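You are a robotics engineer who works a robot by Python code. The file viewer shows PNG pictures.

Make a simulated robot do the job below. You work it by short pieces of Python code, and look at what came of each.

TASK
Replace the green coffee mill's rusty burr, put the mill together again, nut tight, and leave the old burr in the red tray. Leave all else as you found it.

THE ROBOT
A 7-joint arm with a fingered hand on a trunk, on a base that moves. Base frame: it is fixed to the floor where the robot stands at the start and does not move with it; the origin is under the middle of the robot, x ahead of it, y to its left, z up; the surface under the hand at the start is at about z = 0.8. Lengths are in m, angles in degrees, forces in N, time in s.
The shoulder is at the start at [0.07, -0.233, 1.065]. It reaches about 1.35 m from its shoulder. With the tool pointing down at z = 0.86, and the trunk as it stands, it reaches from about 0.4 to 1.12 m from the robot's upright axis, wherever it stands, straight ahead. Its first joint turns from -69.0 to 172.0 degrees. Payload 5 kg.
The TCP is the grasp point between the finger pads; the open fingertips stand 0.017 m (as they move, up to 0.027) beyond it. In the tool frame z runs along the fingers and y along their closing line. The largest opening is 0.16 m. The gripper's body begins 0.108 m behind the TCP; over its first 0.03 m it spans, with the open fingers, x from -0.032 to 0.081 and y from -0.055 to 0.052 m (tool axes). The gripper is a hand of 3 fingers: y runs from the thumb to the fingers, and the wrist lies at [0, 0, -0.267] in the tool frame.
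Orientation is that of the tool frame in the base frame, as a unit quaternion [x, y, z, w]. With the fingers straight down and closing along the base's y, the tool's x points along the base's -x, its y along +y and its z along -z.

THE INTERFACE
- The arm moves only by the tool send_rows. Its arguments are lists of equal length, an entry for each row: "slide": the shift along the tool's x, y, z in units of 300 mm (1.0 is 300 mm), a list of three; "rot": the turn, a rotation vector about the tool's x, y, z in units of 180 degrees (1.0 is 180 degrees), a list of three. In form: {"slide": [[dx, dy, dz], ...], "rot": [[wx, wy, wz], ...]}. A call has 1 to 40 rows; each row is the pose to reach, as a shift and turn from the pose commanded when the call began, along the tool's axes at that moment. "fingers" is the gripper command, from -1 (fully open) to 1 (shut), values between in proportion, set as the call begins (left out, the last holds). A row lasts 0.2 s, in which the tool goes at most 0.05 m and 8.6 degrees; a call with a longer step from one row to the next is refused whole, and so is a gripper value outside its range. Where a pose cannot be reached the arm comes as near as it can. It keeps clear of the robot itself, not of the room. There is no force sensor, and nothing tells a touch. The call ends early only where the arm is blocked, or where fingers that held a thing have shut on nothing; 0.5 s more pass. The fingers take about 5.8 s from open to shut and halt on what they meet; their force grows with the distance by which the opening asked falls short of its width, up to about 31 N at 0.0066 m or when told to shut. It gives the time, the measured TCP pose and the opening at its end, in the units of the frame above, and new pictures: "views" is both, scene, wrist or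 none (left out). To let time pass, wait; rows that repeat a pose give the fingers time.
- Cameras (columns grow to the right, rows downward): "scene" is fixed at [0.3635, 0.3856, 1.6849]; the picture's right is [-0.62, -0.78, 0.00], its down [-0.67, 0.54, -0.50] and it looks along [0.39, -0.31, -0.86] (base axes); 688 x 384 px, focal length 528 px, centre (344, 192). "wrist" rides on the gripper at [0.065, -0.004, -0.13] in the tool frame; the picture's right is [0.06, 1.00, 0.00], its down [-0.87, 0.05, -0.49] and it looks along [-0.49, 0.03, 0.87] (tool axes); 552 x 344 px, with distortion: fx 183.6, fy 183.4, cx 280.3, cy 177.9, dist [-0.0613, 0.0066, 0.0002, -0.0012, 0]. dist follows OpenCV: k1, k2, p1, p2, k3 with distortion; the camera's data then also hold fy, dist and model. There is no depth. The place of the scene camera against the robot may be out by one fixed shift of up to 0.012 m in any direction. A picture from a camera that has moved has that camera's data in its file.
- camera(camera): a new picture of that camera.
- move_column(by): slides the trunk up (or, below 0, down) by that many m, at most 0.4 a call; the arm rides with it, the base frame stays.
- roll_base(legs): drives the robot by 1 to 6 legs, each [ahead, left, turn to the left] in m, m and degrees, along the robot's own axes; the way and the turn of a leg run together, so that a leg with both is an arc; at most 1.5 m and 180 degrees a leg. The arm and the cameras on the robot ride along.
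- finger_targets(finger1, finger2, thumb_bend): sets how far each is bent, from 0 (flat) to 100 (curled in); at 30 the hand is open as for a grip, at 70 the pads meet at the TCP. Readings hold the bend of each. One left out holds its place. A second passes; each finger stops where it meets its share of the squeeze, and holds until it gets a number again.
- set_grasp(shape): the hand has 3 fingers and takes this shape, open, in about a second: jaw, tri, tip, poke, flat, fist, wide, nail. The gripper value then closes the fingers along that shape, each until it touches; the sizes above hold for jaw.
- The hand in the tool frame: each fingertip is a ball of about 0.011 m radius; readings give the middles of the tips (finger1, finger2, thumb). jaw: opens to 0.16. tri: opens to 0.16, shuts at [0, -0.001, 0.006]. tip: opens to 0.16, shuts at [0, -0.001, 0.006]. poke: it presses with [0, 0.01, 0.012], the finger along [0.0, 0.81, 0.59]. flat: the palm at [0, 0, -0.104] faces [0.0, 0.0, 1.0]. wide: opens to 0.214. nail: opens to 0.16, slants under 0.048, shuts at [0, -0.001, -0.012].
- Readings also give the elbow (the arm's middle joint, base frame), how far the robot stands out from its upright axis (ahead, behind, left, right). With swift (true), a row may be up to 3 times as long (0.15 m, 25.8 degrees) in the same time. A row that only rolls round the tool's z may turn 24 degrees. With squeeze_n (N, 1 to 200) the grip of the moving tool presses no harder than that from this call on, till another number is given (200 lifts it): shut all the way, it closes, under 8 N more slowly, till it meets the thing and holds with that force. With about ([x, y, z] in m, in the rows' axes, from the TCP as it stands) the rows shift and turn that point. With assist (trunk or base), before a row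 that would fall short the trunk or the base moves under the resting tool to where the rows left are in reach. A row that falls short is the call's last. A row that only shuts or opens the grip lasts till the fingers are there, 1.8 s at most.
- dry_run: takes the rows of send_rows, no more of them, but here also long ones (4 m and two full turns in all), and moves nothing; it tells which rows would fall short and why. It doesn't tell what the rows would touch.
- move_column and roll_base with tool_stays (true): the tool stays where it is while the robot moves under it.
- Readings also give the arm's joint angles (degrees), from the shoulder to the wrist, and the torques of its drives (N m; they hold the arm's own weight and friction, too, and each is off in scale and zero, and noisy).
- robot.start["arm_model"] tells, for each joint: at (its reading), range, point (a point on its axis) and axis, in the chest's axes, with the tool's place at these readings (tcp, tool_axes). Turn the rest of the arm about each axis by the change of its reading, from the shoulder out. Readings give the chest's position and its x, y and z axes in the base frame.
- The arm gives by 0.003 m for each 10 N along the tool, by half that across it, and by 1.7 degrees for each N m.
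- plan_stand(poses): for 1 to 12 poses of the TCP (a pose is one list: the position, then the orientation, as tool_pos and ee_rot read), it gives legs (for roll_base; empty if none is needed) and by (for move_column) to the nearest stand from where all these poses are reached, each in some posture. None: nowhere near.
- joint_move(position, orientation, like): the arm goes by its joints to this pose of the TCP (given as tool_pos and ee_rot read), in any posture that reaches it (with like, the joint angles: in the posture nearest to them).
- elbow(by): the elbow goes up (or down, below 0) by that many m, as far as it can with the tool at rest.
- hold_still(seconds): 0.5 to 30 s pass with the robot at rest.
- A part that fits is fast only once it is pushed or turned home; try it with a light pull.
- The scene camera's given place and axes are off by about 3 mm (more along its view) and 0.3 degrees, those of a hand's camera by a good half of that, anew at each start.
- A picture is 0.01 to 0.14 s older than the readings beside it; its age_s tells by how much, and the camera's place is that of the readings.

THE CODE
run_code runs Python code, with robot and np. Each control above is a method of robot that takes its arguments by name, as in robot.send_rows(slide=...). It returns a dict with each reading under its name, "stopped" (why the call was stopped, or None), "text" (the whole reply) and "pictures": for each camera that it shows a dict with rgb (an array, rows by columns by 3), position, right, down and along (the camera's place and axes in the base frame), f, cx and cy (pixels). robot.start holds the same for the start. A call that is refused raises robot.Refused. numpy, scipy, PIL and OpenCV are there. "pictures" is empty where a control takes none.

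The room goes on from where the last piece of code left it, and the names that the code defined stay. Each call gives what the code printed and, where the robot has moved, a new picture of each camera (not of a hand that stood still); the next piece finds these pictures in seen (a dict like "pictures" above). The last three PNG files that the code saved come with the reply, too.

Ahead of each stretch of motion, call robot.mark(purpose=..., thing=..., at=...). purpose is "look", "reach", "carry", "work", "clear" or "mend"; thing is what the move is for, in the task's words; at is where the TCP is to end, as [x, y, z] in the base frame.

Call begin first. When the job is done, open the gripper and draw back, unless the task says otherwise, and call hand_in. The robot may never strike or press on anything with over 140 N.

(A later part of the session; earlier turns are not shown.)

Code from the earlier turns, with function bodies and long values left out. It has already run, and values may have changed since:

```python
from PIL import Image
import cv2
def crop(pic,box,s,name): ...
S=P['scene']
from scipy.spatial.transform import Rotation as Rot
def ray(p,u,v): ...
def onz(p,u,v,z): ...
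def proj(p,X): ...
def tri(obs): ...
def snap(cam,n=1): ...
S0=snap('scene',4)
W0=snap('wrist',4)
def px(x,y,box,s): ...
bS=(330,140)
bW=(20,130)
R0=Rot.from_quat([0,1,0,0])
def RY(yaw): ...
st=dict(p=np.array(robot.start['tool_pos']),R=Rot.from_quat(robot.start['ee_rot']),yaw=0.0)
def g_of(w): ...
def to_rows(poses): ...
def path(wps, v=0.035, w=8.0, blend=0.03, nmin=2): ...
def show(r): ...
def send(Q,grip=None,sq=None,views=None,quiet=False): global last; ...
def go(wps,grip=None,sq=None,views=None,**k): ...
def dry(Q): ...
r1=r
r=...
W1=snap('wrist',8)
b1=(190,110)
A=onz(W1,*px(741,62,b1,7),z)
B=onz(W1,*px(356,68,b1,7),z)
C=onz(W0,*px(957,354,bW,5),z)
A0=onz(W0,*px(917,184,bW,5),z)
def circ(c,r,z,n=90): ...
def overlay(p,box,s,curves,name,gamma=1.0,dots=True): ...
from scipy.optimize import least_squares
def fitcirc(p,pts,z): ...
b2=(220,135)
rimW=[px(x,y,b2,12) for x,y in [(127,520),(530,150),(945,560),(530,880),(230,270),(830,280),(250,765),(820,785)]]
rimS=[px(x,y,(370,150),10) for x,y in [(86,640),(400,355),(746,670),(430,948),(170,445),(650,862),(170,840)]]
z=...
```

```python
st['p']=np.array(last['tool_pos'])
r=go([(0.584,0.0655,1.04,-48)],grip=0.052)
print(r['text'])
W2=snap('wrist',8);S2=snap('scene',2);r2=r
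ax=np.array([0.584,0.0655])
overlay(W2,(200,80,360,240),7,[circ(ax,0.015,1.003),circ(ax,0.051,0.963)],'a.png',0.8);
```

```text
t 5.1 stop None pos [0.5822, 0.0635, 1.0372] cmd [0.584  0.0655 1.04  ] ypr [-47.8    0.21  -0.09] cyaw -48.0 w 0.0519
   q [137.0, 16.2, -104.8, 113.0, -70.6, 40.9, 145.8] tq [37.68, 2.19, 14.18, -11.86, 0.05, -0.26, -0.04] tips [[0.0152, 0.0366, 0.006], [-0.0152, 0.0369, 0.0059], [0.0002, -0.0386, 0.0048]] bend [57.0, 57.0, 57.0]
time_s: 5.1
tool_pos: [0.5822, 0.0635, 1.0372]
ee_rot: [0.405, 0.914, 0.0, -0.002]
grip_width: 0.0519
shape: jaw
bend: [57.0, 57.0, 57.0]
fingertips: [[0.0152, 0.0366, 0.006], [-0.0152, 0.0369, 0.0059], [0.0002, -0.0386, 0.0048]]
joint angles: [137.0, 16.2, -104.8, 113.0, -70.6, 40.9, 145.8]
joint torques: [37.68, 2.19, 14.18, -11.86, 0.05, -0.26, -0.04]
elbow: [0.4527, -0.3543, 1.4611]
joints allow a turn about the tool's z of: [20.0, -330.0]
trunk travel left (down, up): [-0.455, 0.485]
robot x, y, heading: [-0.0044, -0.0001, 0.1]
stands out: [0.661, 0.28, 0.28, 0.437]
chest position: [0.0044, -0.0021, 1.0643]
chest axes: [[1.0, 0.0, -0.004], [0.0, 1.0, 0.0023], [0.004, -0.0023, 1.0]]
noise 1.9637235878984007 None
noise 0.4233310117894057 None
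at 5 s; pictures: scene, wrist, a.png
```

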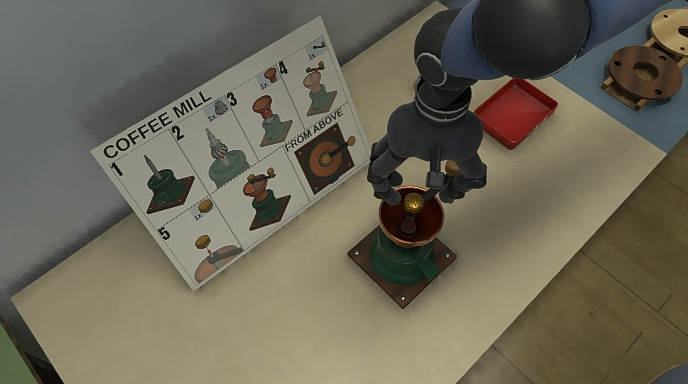

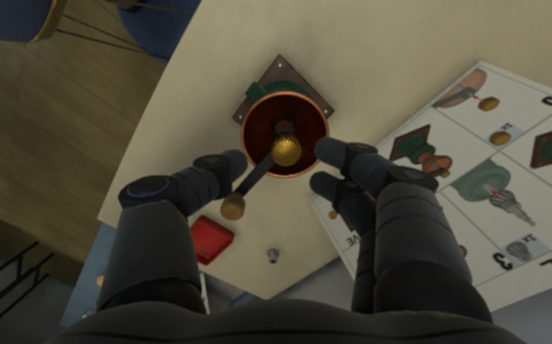

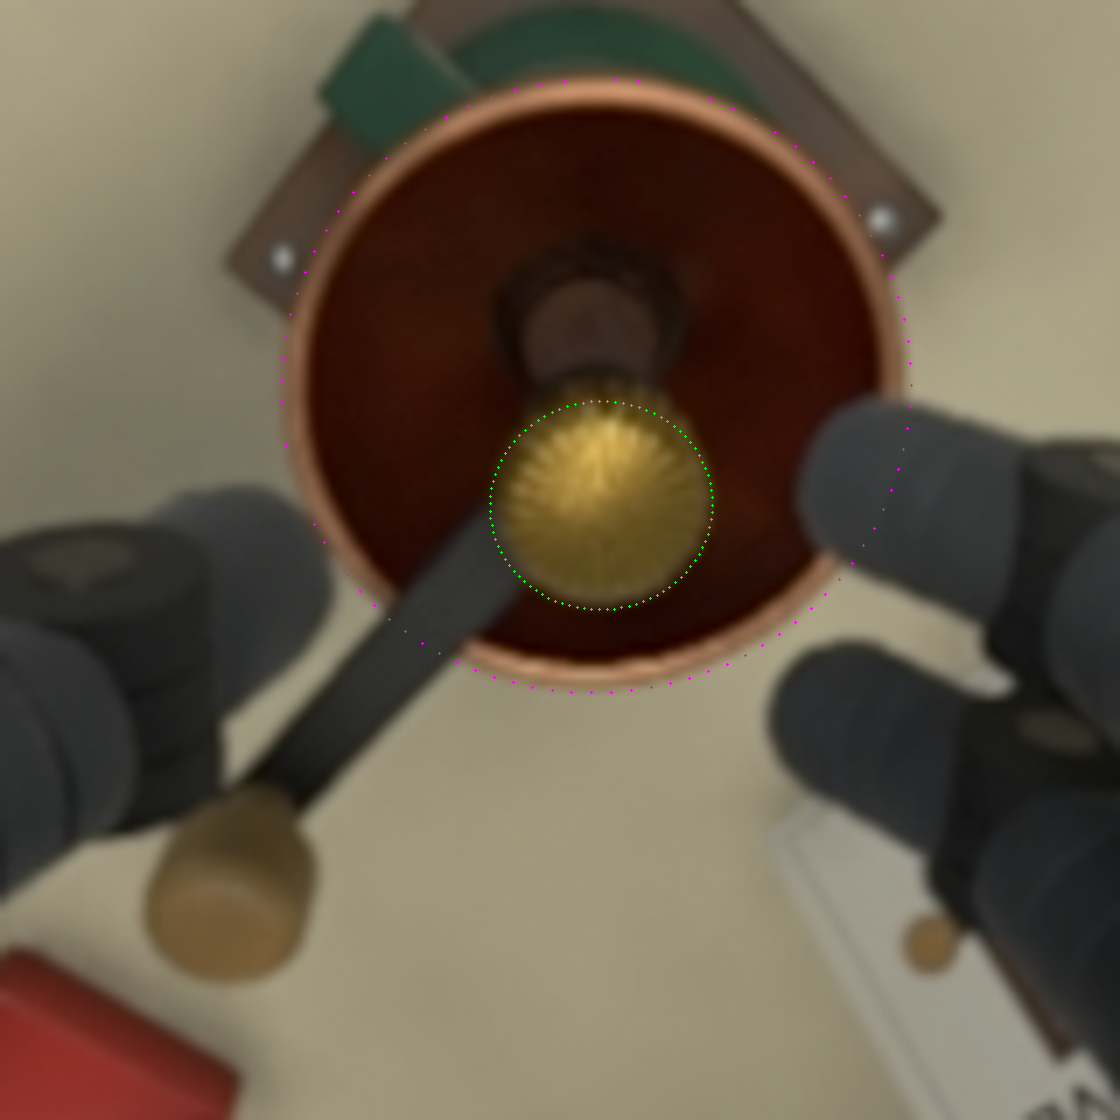

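```python
CAM=np.array([0.065,-0.004,-0.13])
for W,r in [(W0,robot.start),(W1,r1),(W2,r2)]:
    R=Rot.from_quat(r['ee_rot']);print(W['position']-R.apply(CAM),r['tool_pos'],R.inv().apply(W['position']-r['tool_pos']),R.inv().apply([W['right'],W['down'],W['along']]).ravel())
b3=(200,80)
print('scrB',tri([(W1,*px(356,68,b1,7)),(W2,*px(283,258,b3,7))]))
print('scrC',tri([(W0,*px(957,354,bW,5)),(W2,*px(881,219,b3,7))]))
rim2=[px(x,y,b3,7) for x,y in [(285,390),(600,74),(905,350),(590,686),(385,157),(822,160),(800,600),(350,570)]]
nut2=[px(x,y,b3,7) for x,y in [(493,495),(711,495),(600,604),(525,573),(680,570)]]
nut1=[px(x,y,b2,12) for x,y in [(368,730),(648,730),(505,843),(410,810),(605,810)]]
for z in (0.955,0.96,0.965,0.97): print(z,fitcirc(W1,rimW,z),fitcirc(W2,rim2,z))
for z in (0.995,1.0,1.005,1.01): print(z,fitcirc(W1,nut1,z),fitcirc(W2,nut2,z))
kS=[px(x,y,(370,150),10) for x,y in [(762,135),(845,66),(933,140),(785,87),(910,92)]]
k2=[px(x,y,b3,7) for x,y in [(143,915),(225,985),(310,920),(170,967),(285,965)]]
for z in (1.0,1.01,1.02,1.03): print('knob',z,fitcirc(S0,kS,z),fitcirc(W2,k2,z))
for z in (0.97,0.98,0.99): print('bar',z,[onz(W1,*px(x,y,b2,12),z) for x,y in [(50,572),(50,672),(350,568),(350,677)]],[onz(W2,*px(x,y,b3,7),z) for x,y in [(400,598),(465,652),(260,762),(305,808)]])
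print('burr',onz(W2,272.5,256,0.815),onz(S0,422,84,0.815))
crop(S2,(350,100,510,260),7,'a.png')
crop(W2,(380,60,552,260),6,'b.png')
```

```text
[0.3595 0.3163 1.1263] [0.3578, 0.3193, 1.1256] [ 0.0633 -0.007  -0.1307] [ 0.0621  0.9981 -0.0015 -0.869   0.0534 -0.4919 -0.4909  0.0318  0.8706]
[0.5117 0.0853 1.0682] [0.5118, 0.0877, 1.0693] [ 0.0651 -0.0064 -0.1289] [ 0.0617  0.9981 -0.0001 -0.8692  0.0537 -0.4915 -0.4906  0.0304  0.8708]
[0.5817 0.0616 1.0358] [0.5822, 0.0635, 1.0372] [ 0.064  -0.0056 -0.1286] [ 0.0627  0.9981  0.0025 -0.8685  0.0557 -0.4926 -0.4918  0.0287  0.8703]
scrB (array([0.5295, 0.0051, 0.8134]), [array([ 0.36, -0.12]), array([-0.16,  0.4 ])])
scrC (array([0.6317, 0.1266, 0.8155]), [array([0.03, 0.04]), array([-0.08, -0.  ])])
0.955 (array([0.5893, 0.0654, 0.0526]), np.float64(0.001093727597539118)) (array([0.5848, 0.0648, 0.0523]), np.float64(0.000915826765805941))
0.96 (array([0.5863, 0.0658, 0.0515]), np.float64(0.0010712506648135542)) (array([0.5836, 0.0657, 0.0511]), np.float64(0.0008941247087493262))
0.965 (array([0.5834, 0.0661, 0.0504]), np.float64(0.0010487737320296203)) (array([0.5824, 0.0667, 0.0499]), np.float64(0.0008724226518822681))
0.97 (array([0.5805, 0.0664, 0.0494]), np.float64(0.0010262967991366972)) (array([0.5813, 0.0677, 0.0486]), np.float64(0.0008507205948963398))
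0.995 (array([0.5895, 0.0651, 0.0157]), np.float64(0.0003207698843016981)) (array([0.586 , 0.064 , 0.0154]), np.float64(0.00016418109495464073))
1.0 (array([0.586 , 0.0655, 0.0153]), np.float64(0.0003128808070194649)) (array([0.5845, 0.0653, 0.0149]), np.float64(0.00015938047829114864))
1.005 (array([0.5825, 0.0659, 0.0149]), np.float64(0.0003049917297310214)) (array([0.583 , 0.0666, 0.0145]), np.float64(0.00015457986164508705))
1.01 (array([0.579 , 0.0663, 0.0145]), np.float64(0.0002971026524814825)) (array([0.5815, 0.0678, 0.014 ]), np.float64(0.00014977924498777405))
knob 1.0 (array([ 0.6087, -0.0302,  0.0132]), np.float64(0.0002984233046436132)) (array([ 0.5942, -0.0303,  0.0139]), np.float64(0.0008215355761449078))
knob 1.01 (array([ 0.6051, -0.0241,  0.013 ]), np.float64(0.000294066123276834)) (array([ 0.5906, -0.022 ,  0.0131]), np.float64(0.0007720454729079358))
knob 1.02 (array([ 0.6015, -0.0181,  0.0128]), np.float64(0.00028970894190336917)) (array([ 0.5871, -0.0138,  0.0122]), np.float64(0.0007225553696270925))
knob 1.03 (array([ 0.5979, -0.012 ,  0.0126]), np.float64(0.00028535176051412876)) (array([ 0.5836, -0.0055,  0.0114]), np.float64(0.0006730652663049265))
bar 0.97 [array([0.5872, 0.0076, 0.97  ]), array([0.6018, 0.0063, 0.97  ]), array([0.5844, 0.044 , 0.97  ]), array([0.6001, 0.0437, 0.97  ])] [array([0.5818, 0.0219, 0.97  ]), array([0.5965, 0.0223, 0.97  ]), array([ 0.5862, -0.0208,  0.97  ]), array([ 0.5984, -0.0226,  0.97  ])]
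bar 0.98 [array([0.5811, 0.0108, 0.98  ]), array([0.595 , 0.0096, 0.98  ]), array([0.5783, 0.0457, 0.98  ]), array([0.5934, 0.0453, 0.98  ])] [array([0.5794, 0.0262, 0.98  ]), array([0.5934, 0.0266, 0.98  ]), array([ 0.5836, -0.0143,  0.98  ]), array([ 0.5952, -0.016 ,  0.98  ])]
bar 0.99 [array([0.5749, 0.0141, 0.99  ]), array([0.5882, 0.0129, 0.99  ]), array([0.5723, 0.0473, 0.99  ]), array([0.5867, 0.047 , 0.99  ])] [array([0.5771, 0.0306, 0.99  ]), array([0.5903, 0.0309, 0.99  ]), array([ 0.581 , -0.0077,  0.99  ]), array([ 0.592 , -0.0094,  0.99  ])]
burr [ 0.8478 -0.2304  0.815 ] [ 0.8655 -0.233   0.815 ]
at 5 s; pictures: a.png, b.png
```

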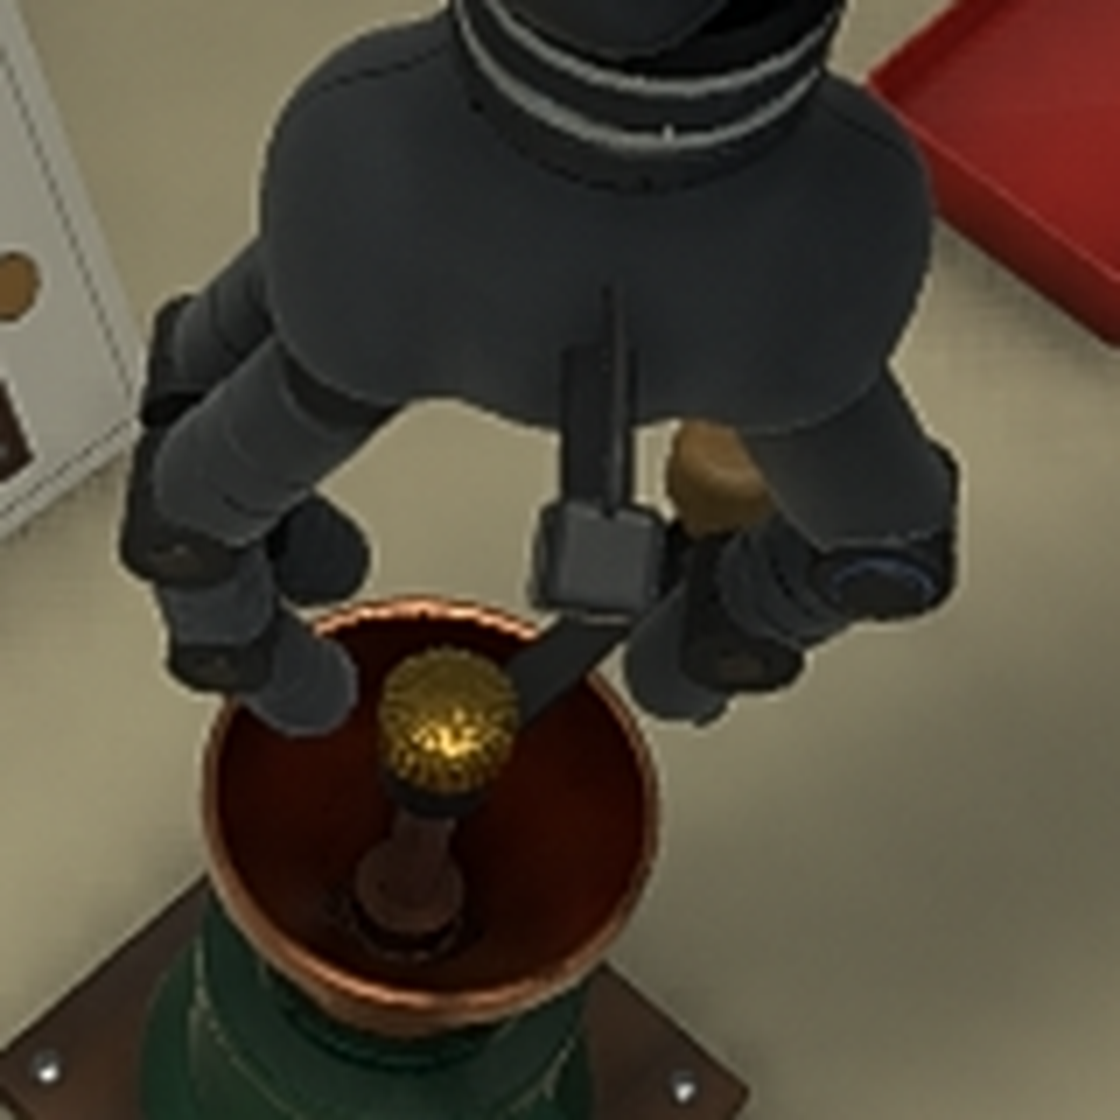

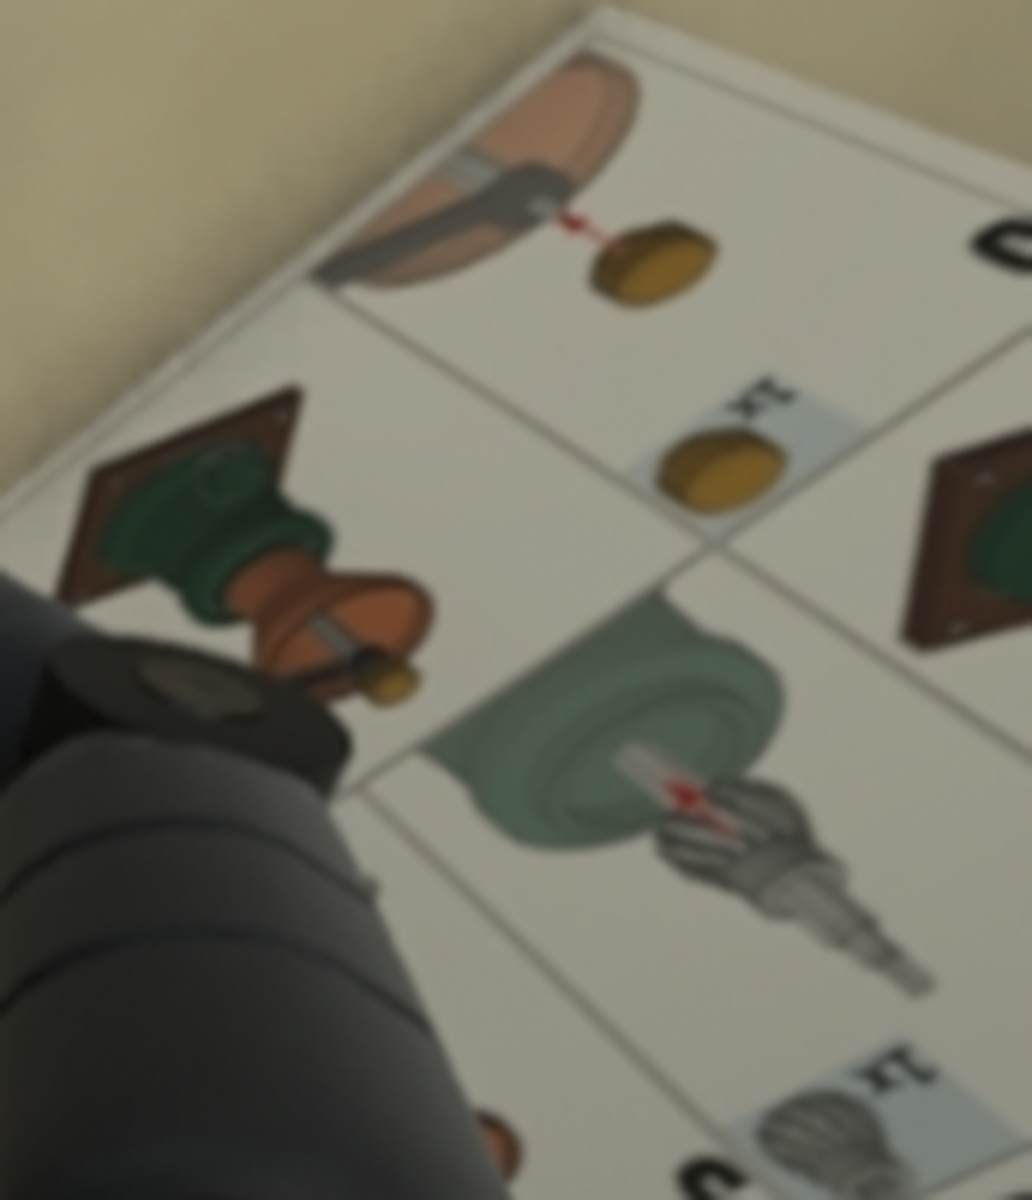

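```python
ax=np.array([0.583,0.066])
th=np.radians(4.3);ub=np.array([np.sin(th),-np.cos(th)]);vb=np.array([np.cos(th),np.sin(th)])
def barpts(z,hw=0.0065,a=ax): return np.array([list(a+ub*s+vb*h)+[z] for s in np.linspace(0.012,0.085,25) for h in(-hw,hw)])
cv=[circ(ax,0.015,1.004),circ(ax,0.015,0.990),circ(ax,0.0125,0.978),barpts(0.985),circ(ax+ub*0.085,0.0125,1.015)]
overlay(W1,(200,140,300,220),12,cv,'a.png',0.6);
overlay(S0,(385,150,470,235),12,[c+[0.0145,0,0] for c in cv],'b.png',0.6);
overlay(W2,(215,110,315,225),10,cv,'c.png',0.6);
```

```text
at 5 s; pictures: a.png, b.png, c.png
```

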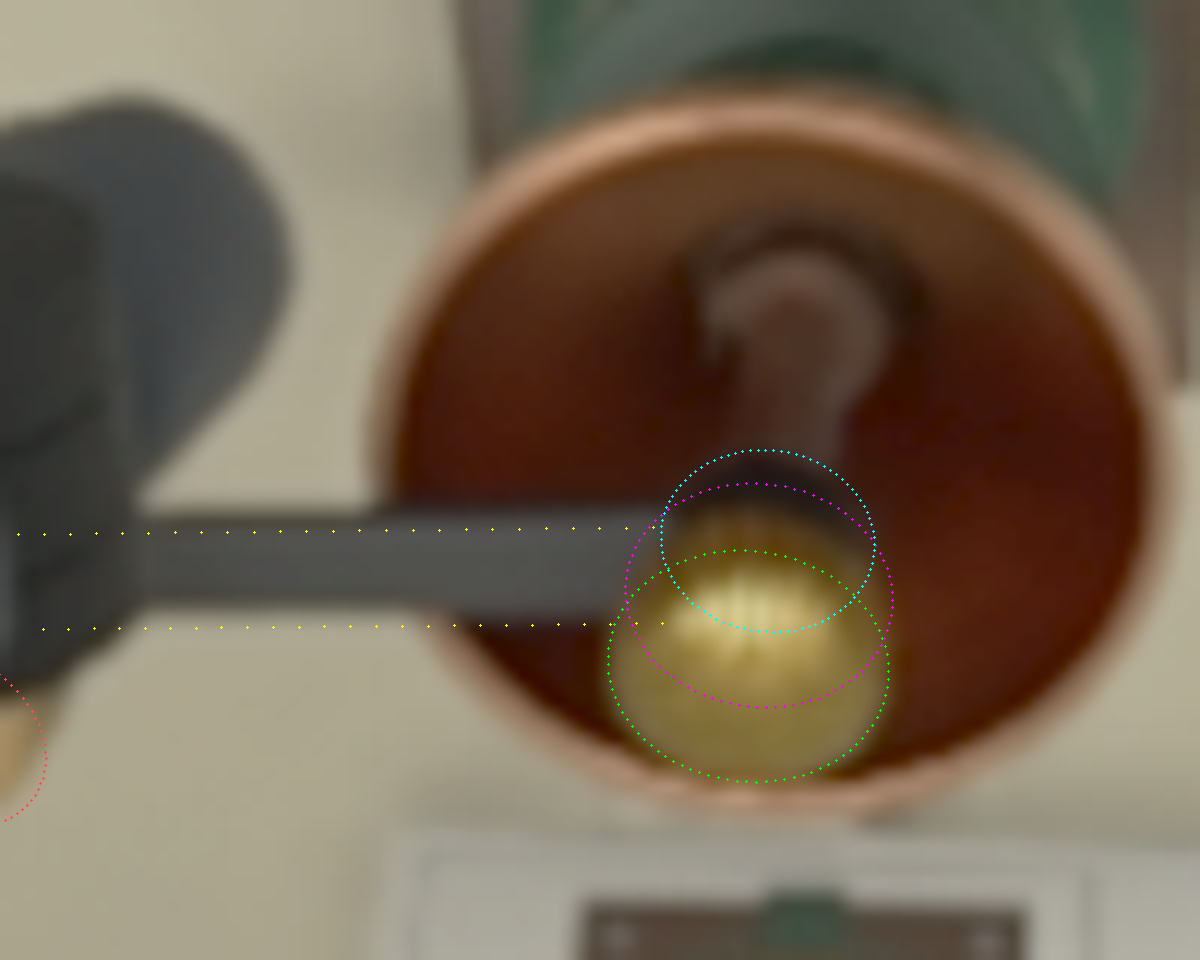

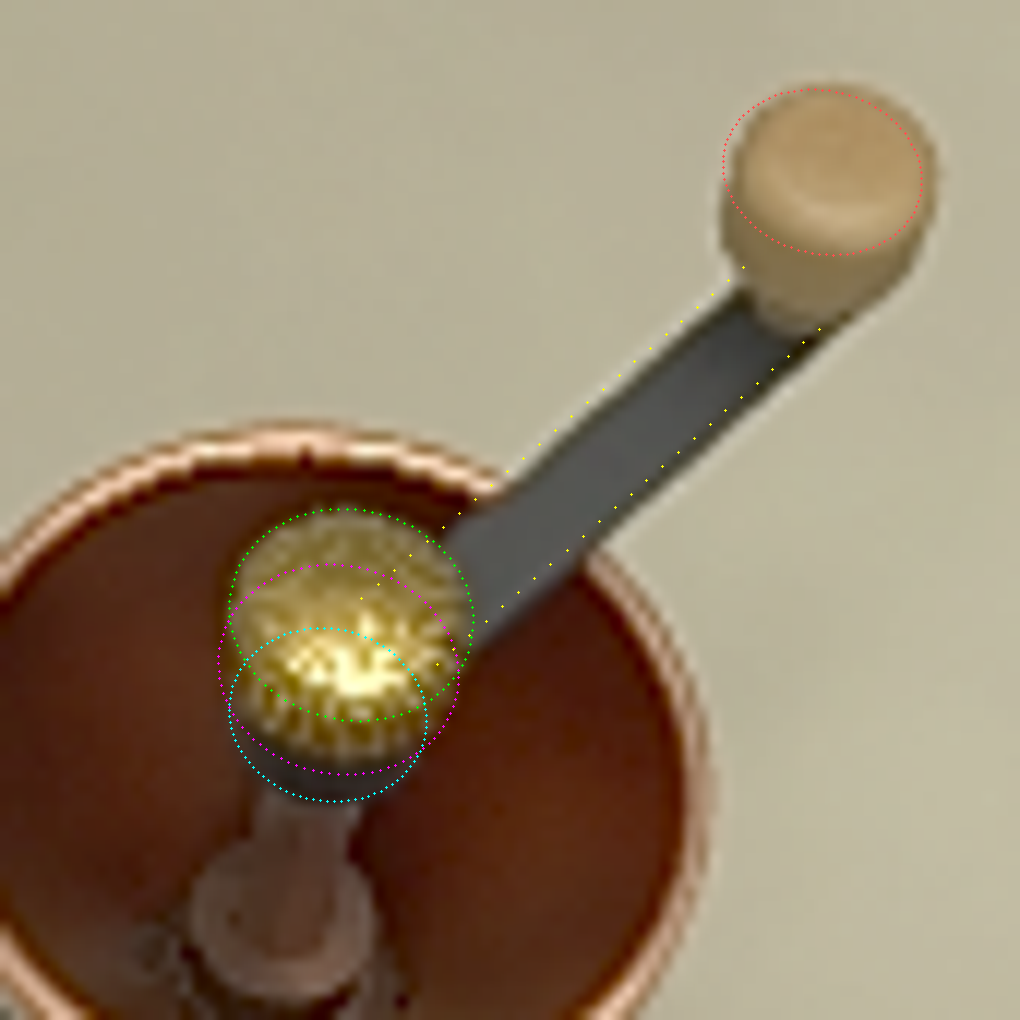

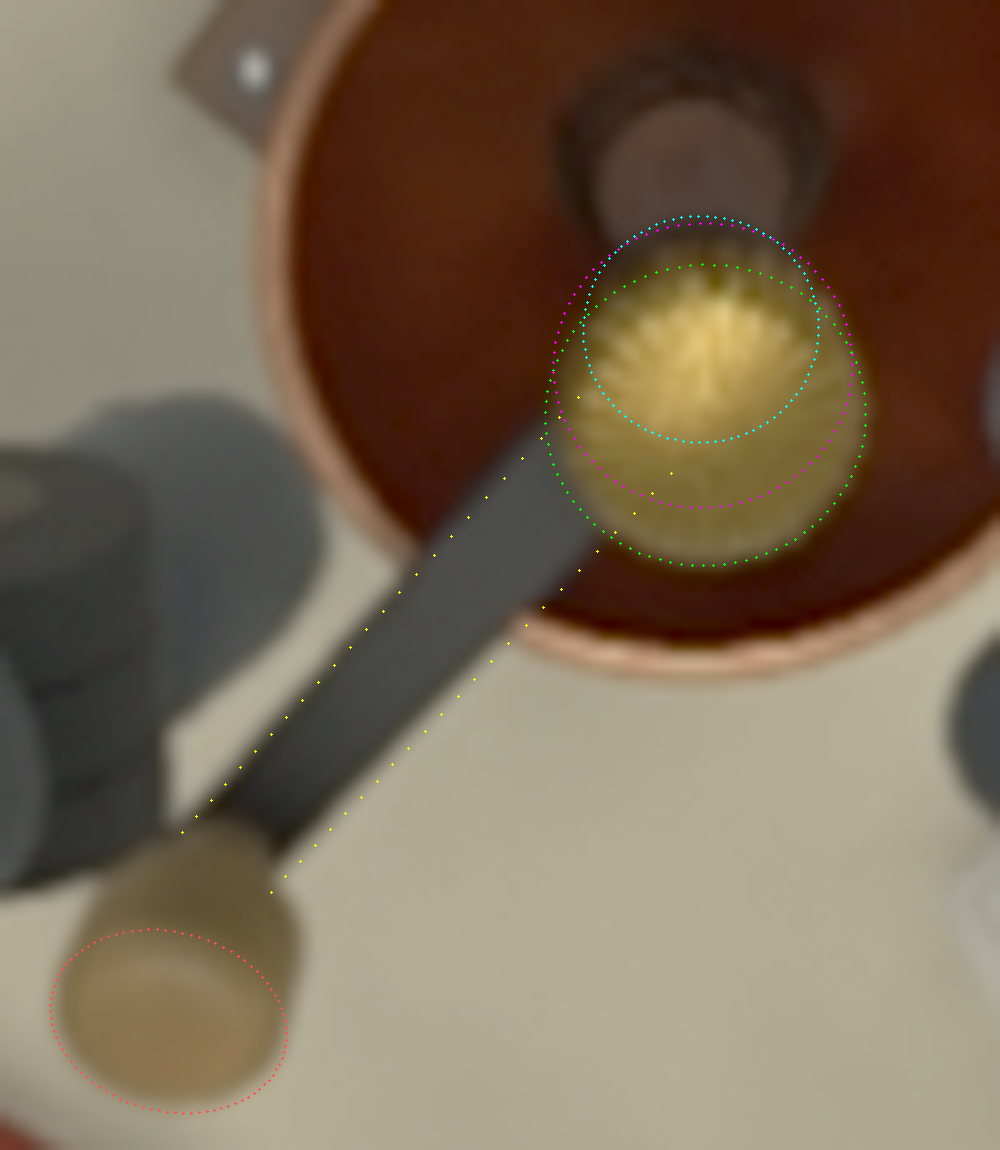

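```python
def orth(r,d,a):
    U,_,V=np.linalg.svd(np.array([r,d,a]));return U@V
Mx=orth([0.0622,0.9981,0.0003],[-0.8689,0.0543,-0.492],[-0.4911,0.0303,0.8706])
def TC(W,pos=None):
    p=dict(W);p.update(position=CAM if pos is None else pos,right=Mx[0],down=Mx[1],along=Mx[2]);return p
def ball(p,c,r=0.011,n=60):
    d=np.array(c)-p['position'];L=np.linalg.norm(d);d/=L
    e1=np.cross(d,[0.3,1,0.1]);e1/=np.linalg.norm(e1);e2=np.cross(d,e1)
    a=np.linspace(0,2*np.pi,n)[:,None];rr=r*np.sqrt(1-r*r/L/L)
    return np.array(c)-d*r*r/L+rr*(np.cos(a)*e1+np.sin(a)*e2)
def camtcp(W):
    Rm=np.array([W['right'],W['down'],W['along']]).T@Mx
    R=Rot.from_matrix(Rm);return W['position']-R.apply(CAM),R
t=TC(W2);overlay(t,(200,120,370,215),7,[ball(t,c) for c in r2['fingertips']],'a.png',0.6);
t=TC(W1);overlay(t,(180,120,380,215),6,[ball(t,c) for c in r1['fingertips']],'b.png',0.6);
```

```text
at 5 s; pictures: a.png, b.png
```

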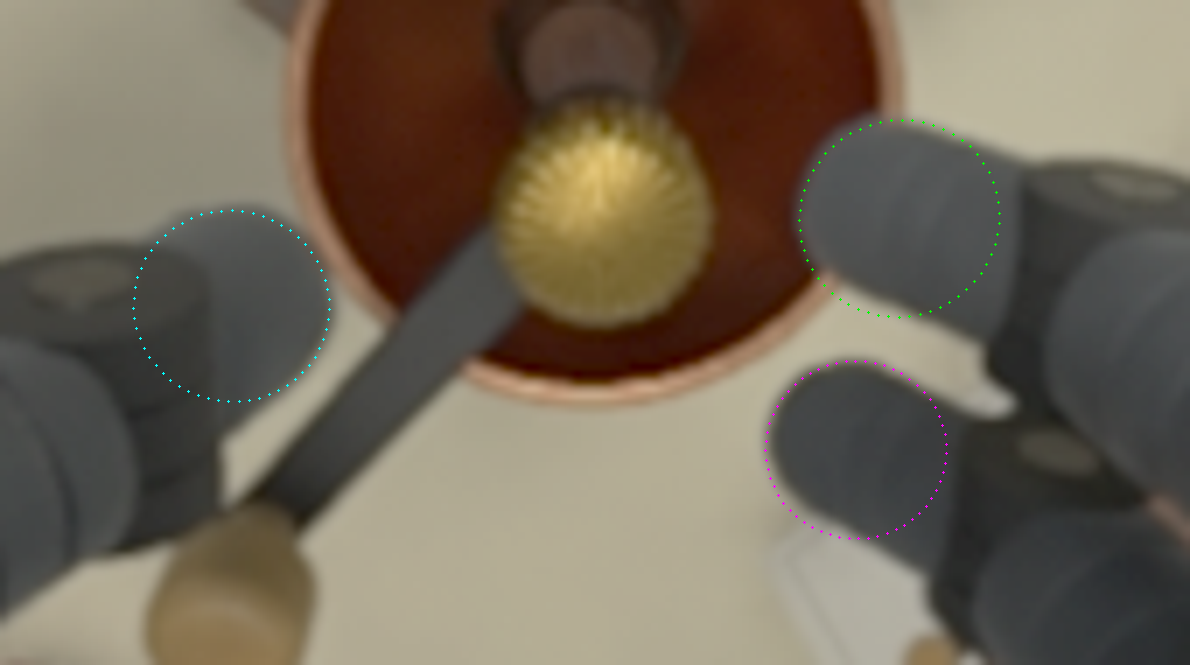

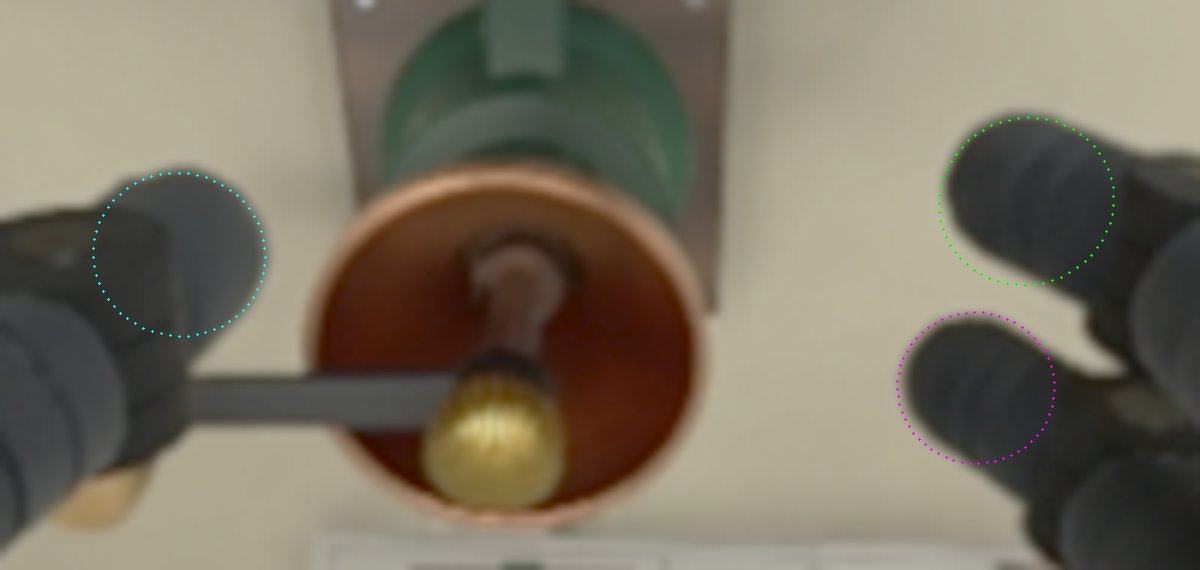

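```python
st['p']=camtcp(W2)[0]
def look(n=6,scene=True):
    global W,S
    W=snap('wrist',n); p,R=camtcp(W)
    print('camtcp',p,'minus cmd',p-st['p'],'ypr',(R*R0.inv()).as_euler('ZYX',degrees=True).round(2))
    if scene: S=snap('scene',2)
    return W
r=go([(0.583,0.066,1.02,-56),(0.583,0.066,1.0035,-60)],grip=0.042,v=0.015,blend=0.008)
W3=look();r3=r;S3=S
t=TC(W3);overlay(t,(215,110,355,230),8,[ball(t,c) for c in r['fingertips']]+[circ([0,0],0.015,-0.0005)],'a.png',0.7);
crop(S,(360,130,490,260),8,'b.png')
```

```text
t 6.3 stop None pos [0.5845, 0.069, 1.0044] cmd [0.583  0.066  1.0035] ypr [-60.     0.04  -0.16] cyaw -60.0 w 0.0422
   q [134.1, 15.7, -104.6, 114.1, -70.1, 37.7, 159.7] tq [38.99, 3.49, 15.0, -11.78, 0.15, -0.23, 0.0] tips [[0.015, 0.0311, 0.0058], [-0.0151, 0.0313, 0.0063], [-0.0002, -0.0334, 0.0052]] bend [60.0, 60.0, 59.0]
noise 1.8049968318360365 None
camtcp [0.5834 0.0674 1.003 ] minus cmd [ 0.0004  0.0014 -0.0005] ypr [-60.21  -0.01  -0.14]
noise 0.4231922238372093 None
at 6 s; pictures: scene, wrist, a.png, b.png
```

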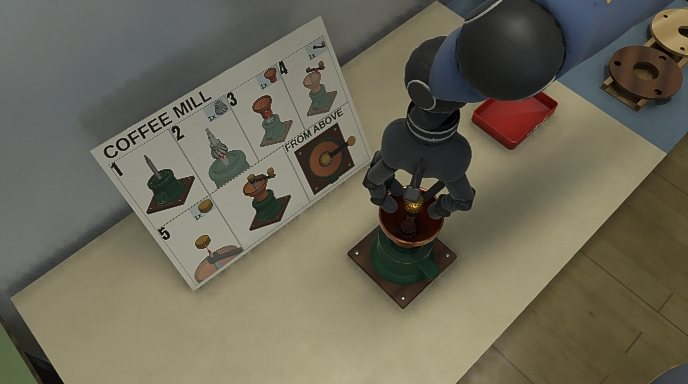

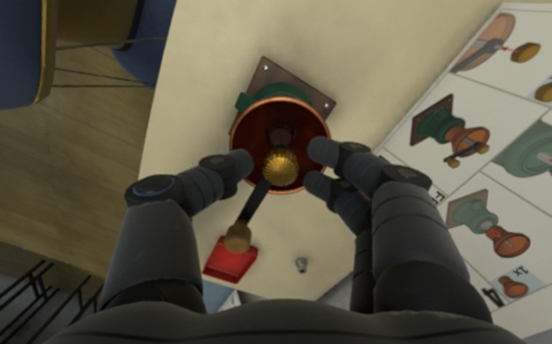

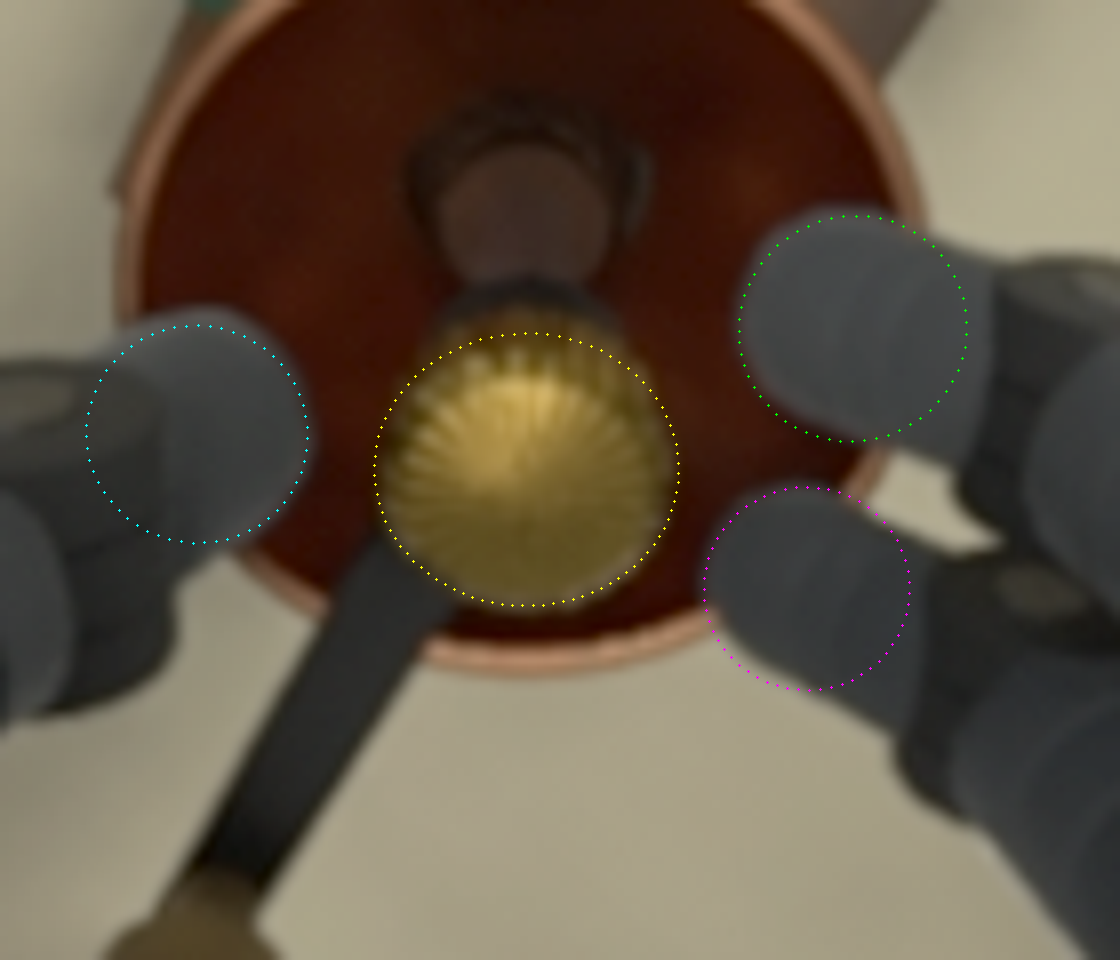

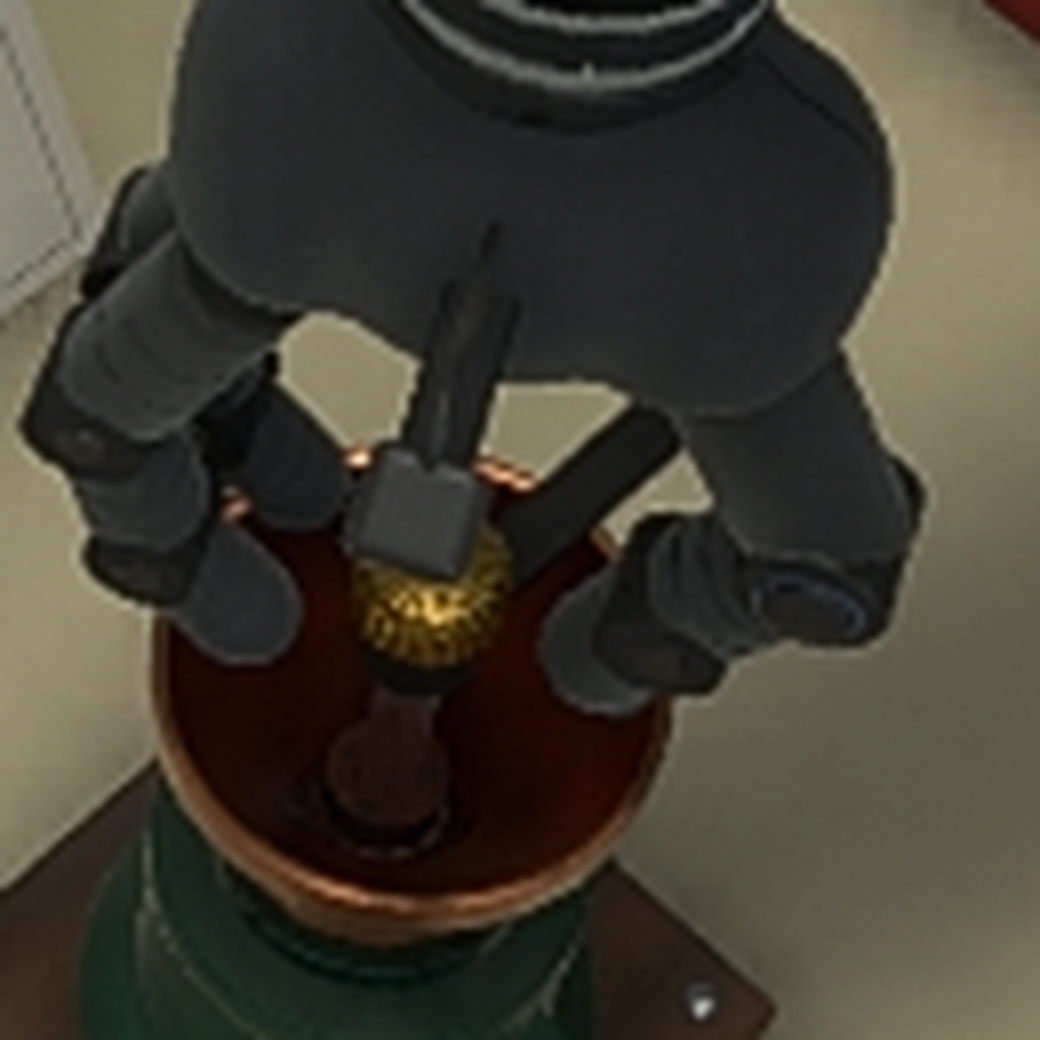

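```python
def here(): return list(st['p'])+[st['yaw']]
r=send([here()],grip=0,sq=22)
W4=look();r4=r;S4=S
def inhand(r,extra=[],box=(215,100,355,230),s=8,name='a.png',g=0.7):
    t=TC(W);overlay(t,box,s,[ball(t,c) for c in r['fingertips']]+extra,name,g)
inhand(r,[circ([0,0],0.015,-0.0005)])
crop(S,(360,130,490,260),8,'b.png')
```

```text
t 8.4 stop None pos [0.5845, 0.0688, 1.0043] cmd [0.583  0.066  1.0035] ypr [-60.     0.04  -0.16] cyaw -60.0 w 0.0183
   q [134.1, 15.8, -104.6, 114.1, -70.1, 37.6, 159.7] tq [38.95, 3.41, 14.13, -11.66, -0.37, -0.13, 0.04] tips [[0.0143, 0.0152, 0.0059], [-0.0149, 0.0166, 0.0055], [0.0002, -0.0221, 0.0049]] bend [68.0, 67.0, 64.0]
noise 5.352686547507151 None
camtcp [0.5834 0.0672 1.0029] minus cmd [ 0.0004  0.0012 -0.0006] ypr [-60.18   0.01  -0.1 ]
noise 0.4233871578246124 None
at 8 s; pictures: scene, wrist, a.png, b.png
```

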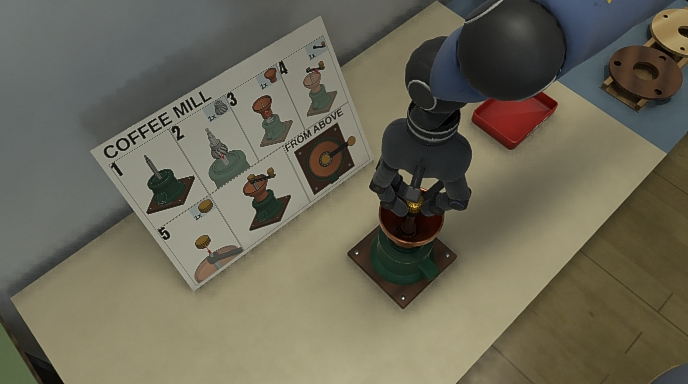

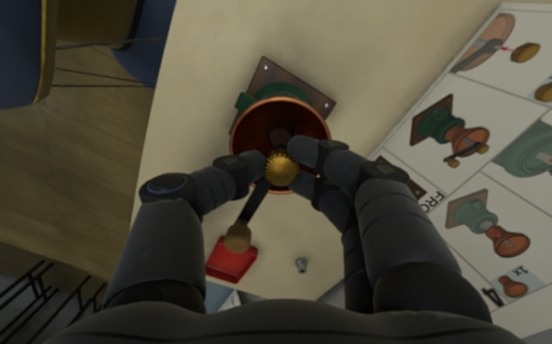

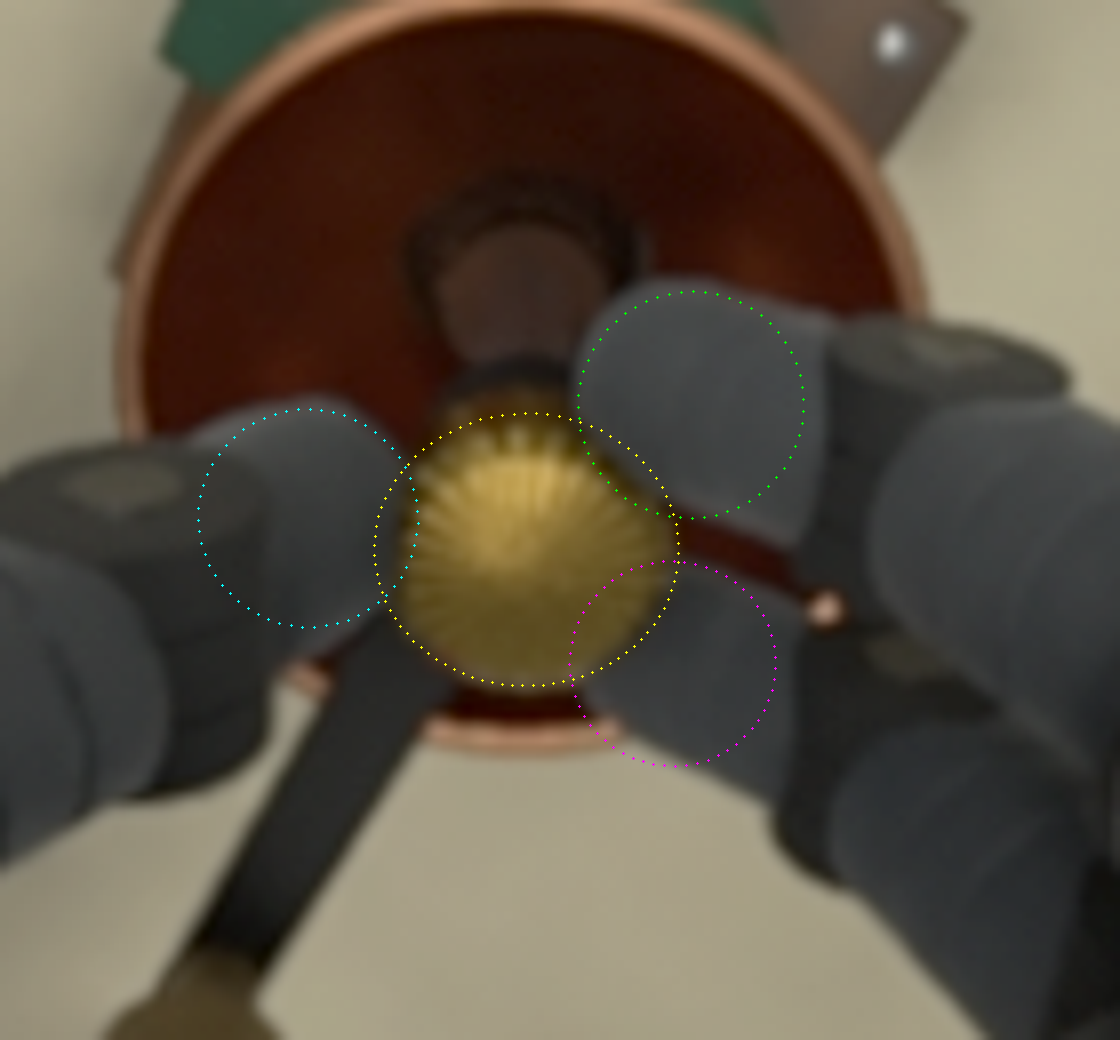

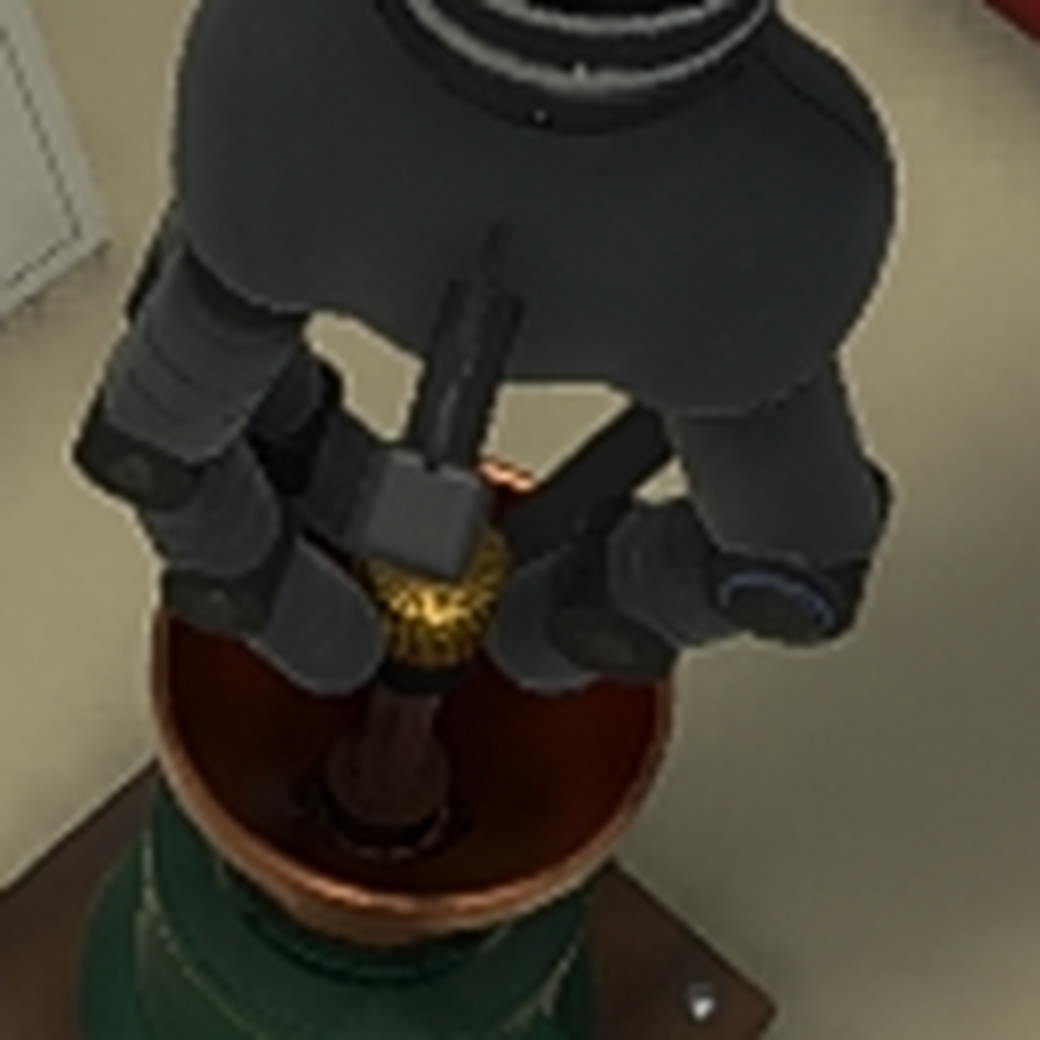

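```python
robot.mark(purpose='work',thing='nut',at=[0.583,0.066,1.004])
def roll(to,step=18,**k):
    a=st['yaw'];n=int(np.ceil(abs(to-a)/step+1));sp=np.ones(n);sp[0]=sp[-1]=0.5
    return send([list(st['p'])+[a+(to-a)*f] for f in np.cumsum(sp)/sp.sum()],**k)
r=roll(100,15)
W5=look();r5=r;S5=S
inhand(r,[circ([0,0],0.015,-0.0005)])
crop(S,(350,120,490,260),8,'b.png')
```

```text
t 11.2 stop None pos [0.5849, 0.0666, 1.0046] cmd [0.583  0.066  1.0035] ypr [100.14   0.16   0.01] cyaw 100.0 w 0.0182
   q [145.4, 11.9, -119.0, 115.3, -52.1, 42.4, 3.6] tq [36.18, 4.4, 15.24, -14.3, 1.84, -0.11, 0.1] tips [[0.0155, 0.0142, 0.006], [-0.0151, 0.0162, 0.0069], [0.0002, -0.0221, 0.0049]] bend [69.0, 67.0, 64.0]
noise 3.6498607541072734 None
camtcp [0.5845 0.0646 1.0047] minus cmd [ 0.0015 -0.0014  0.0012] ypr [100.28   0.34   0.2 ]
noise 0.4233013616359819 None
at 11 s; pictures: scene, wrist, a.png, b.png
```

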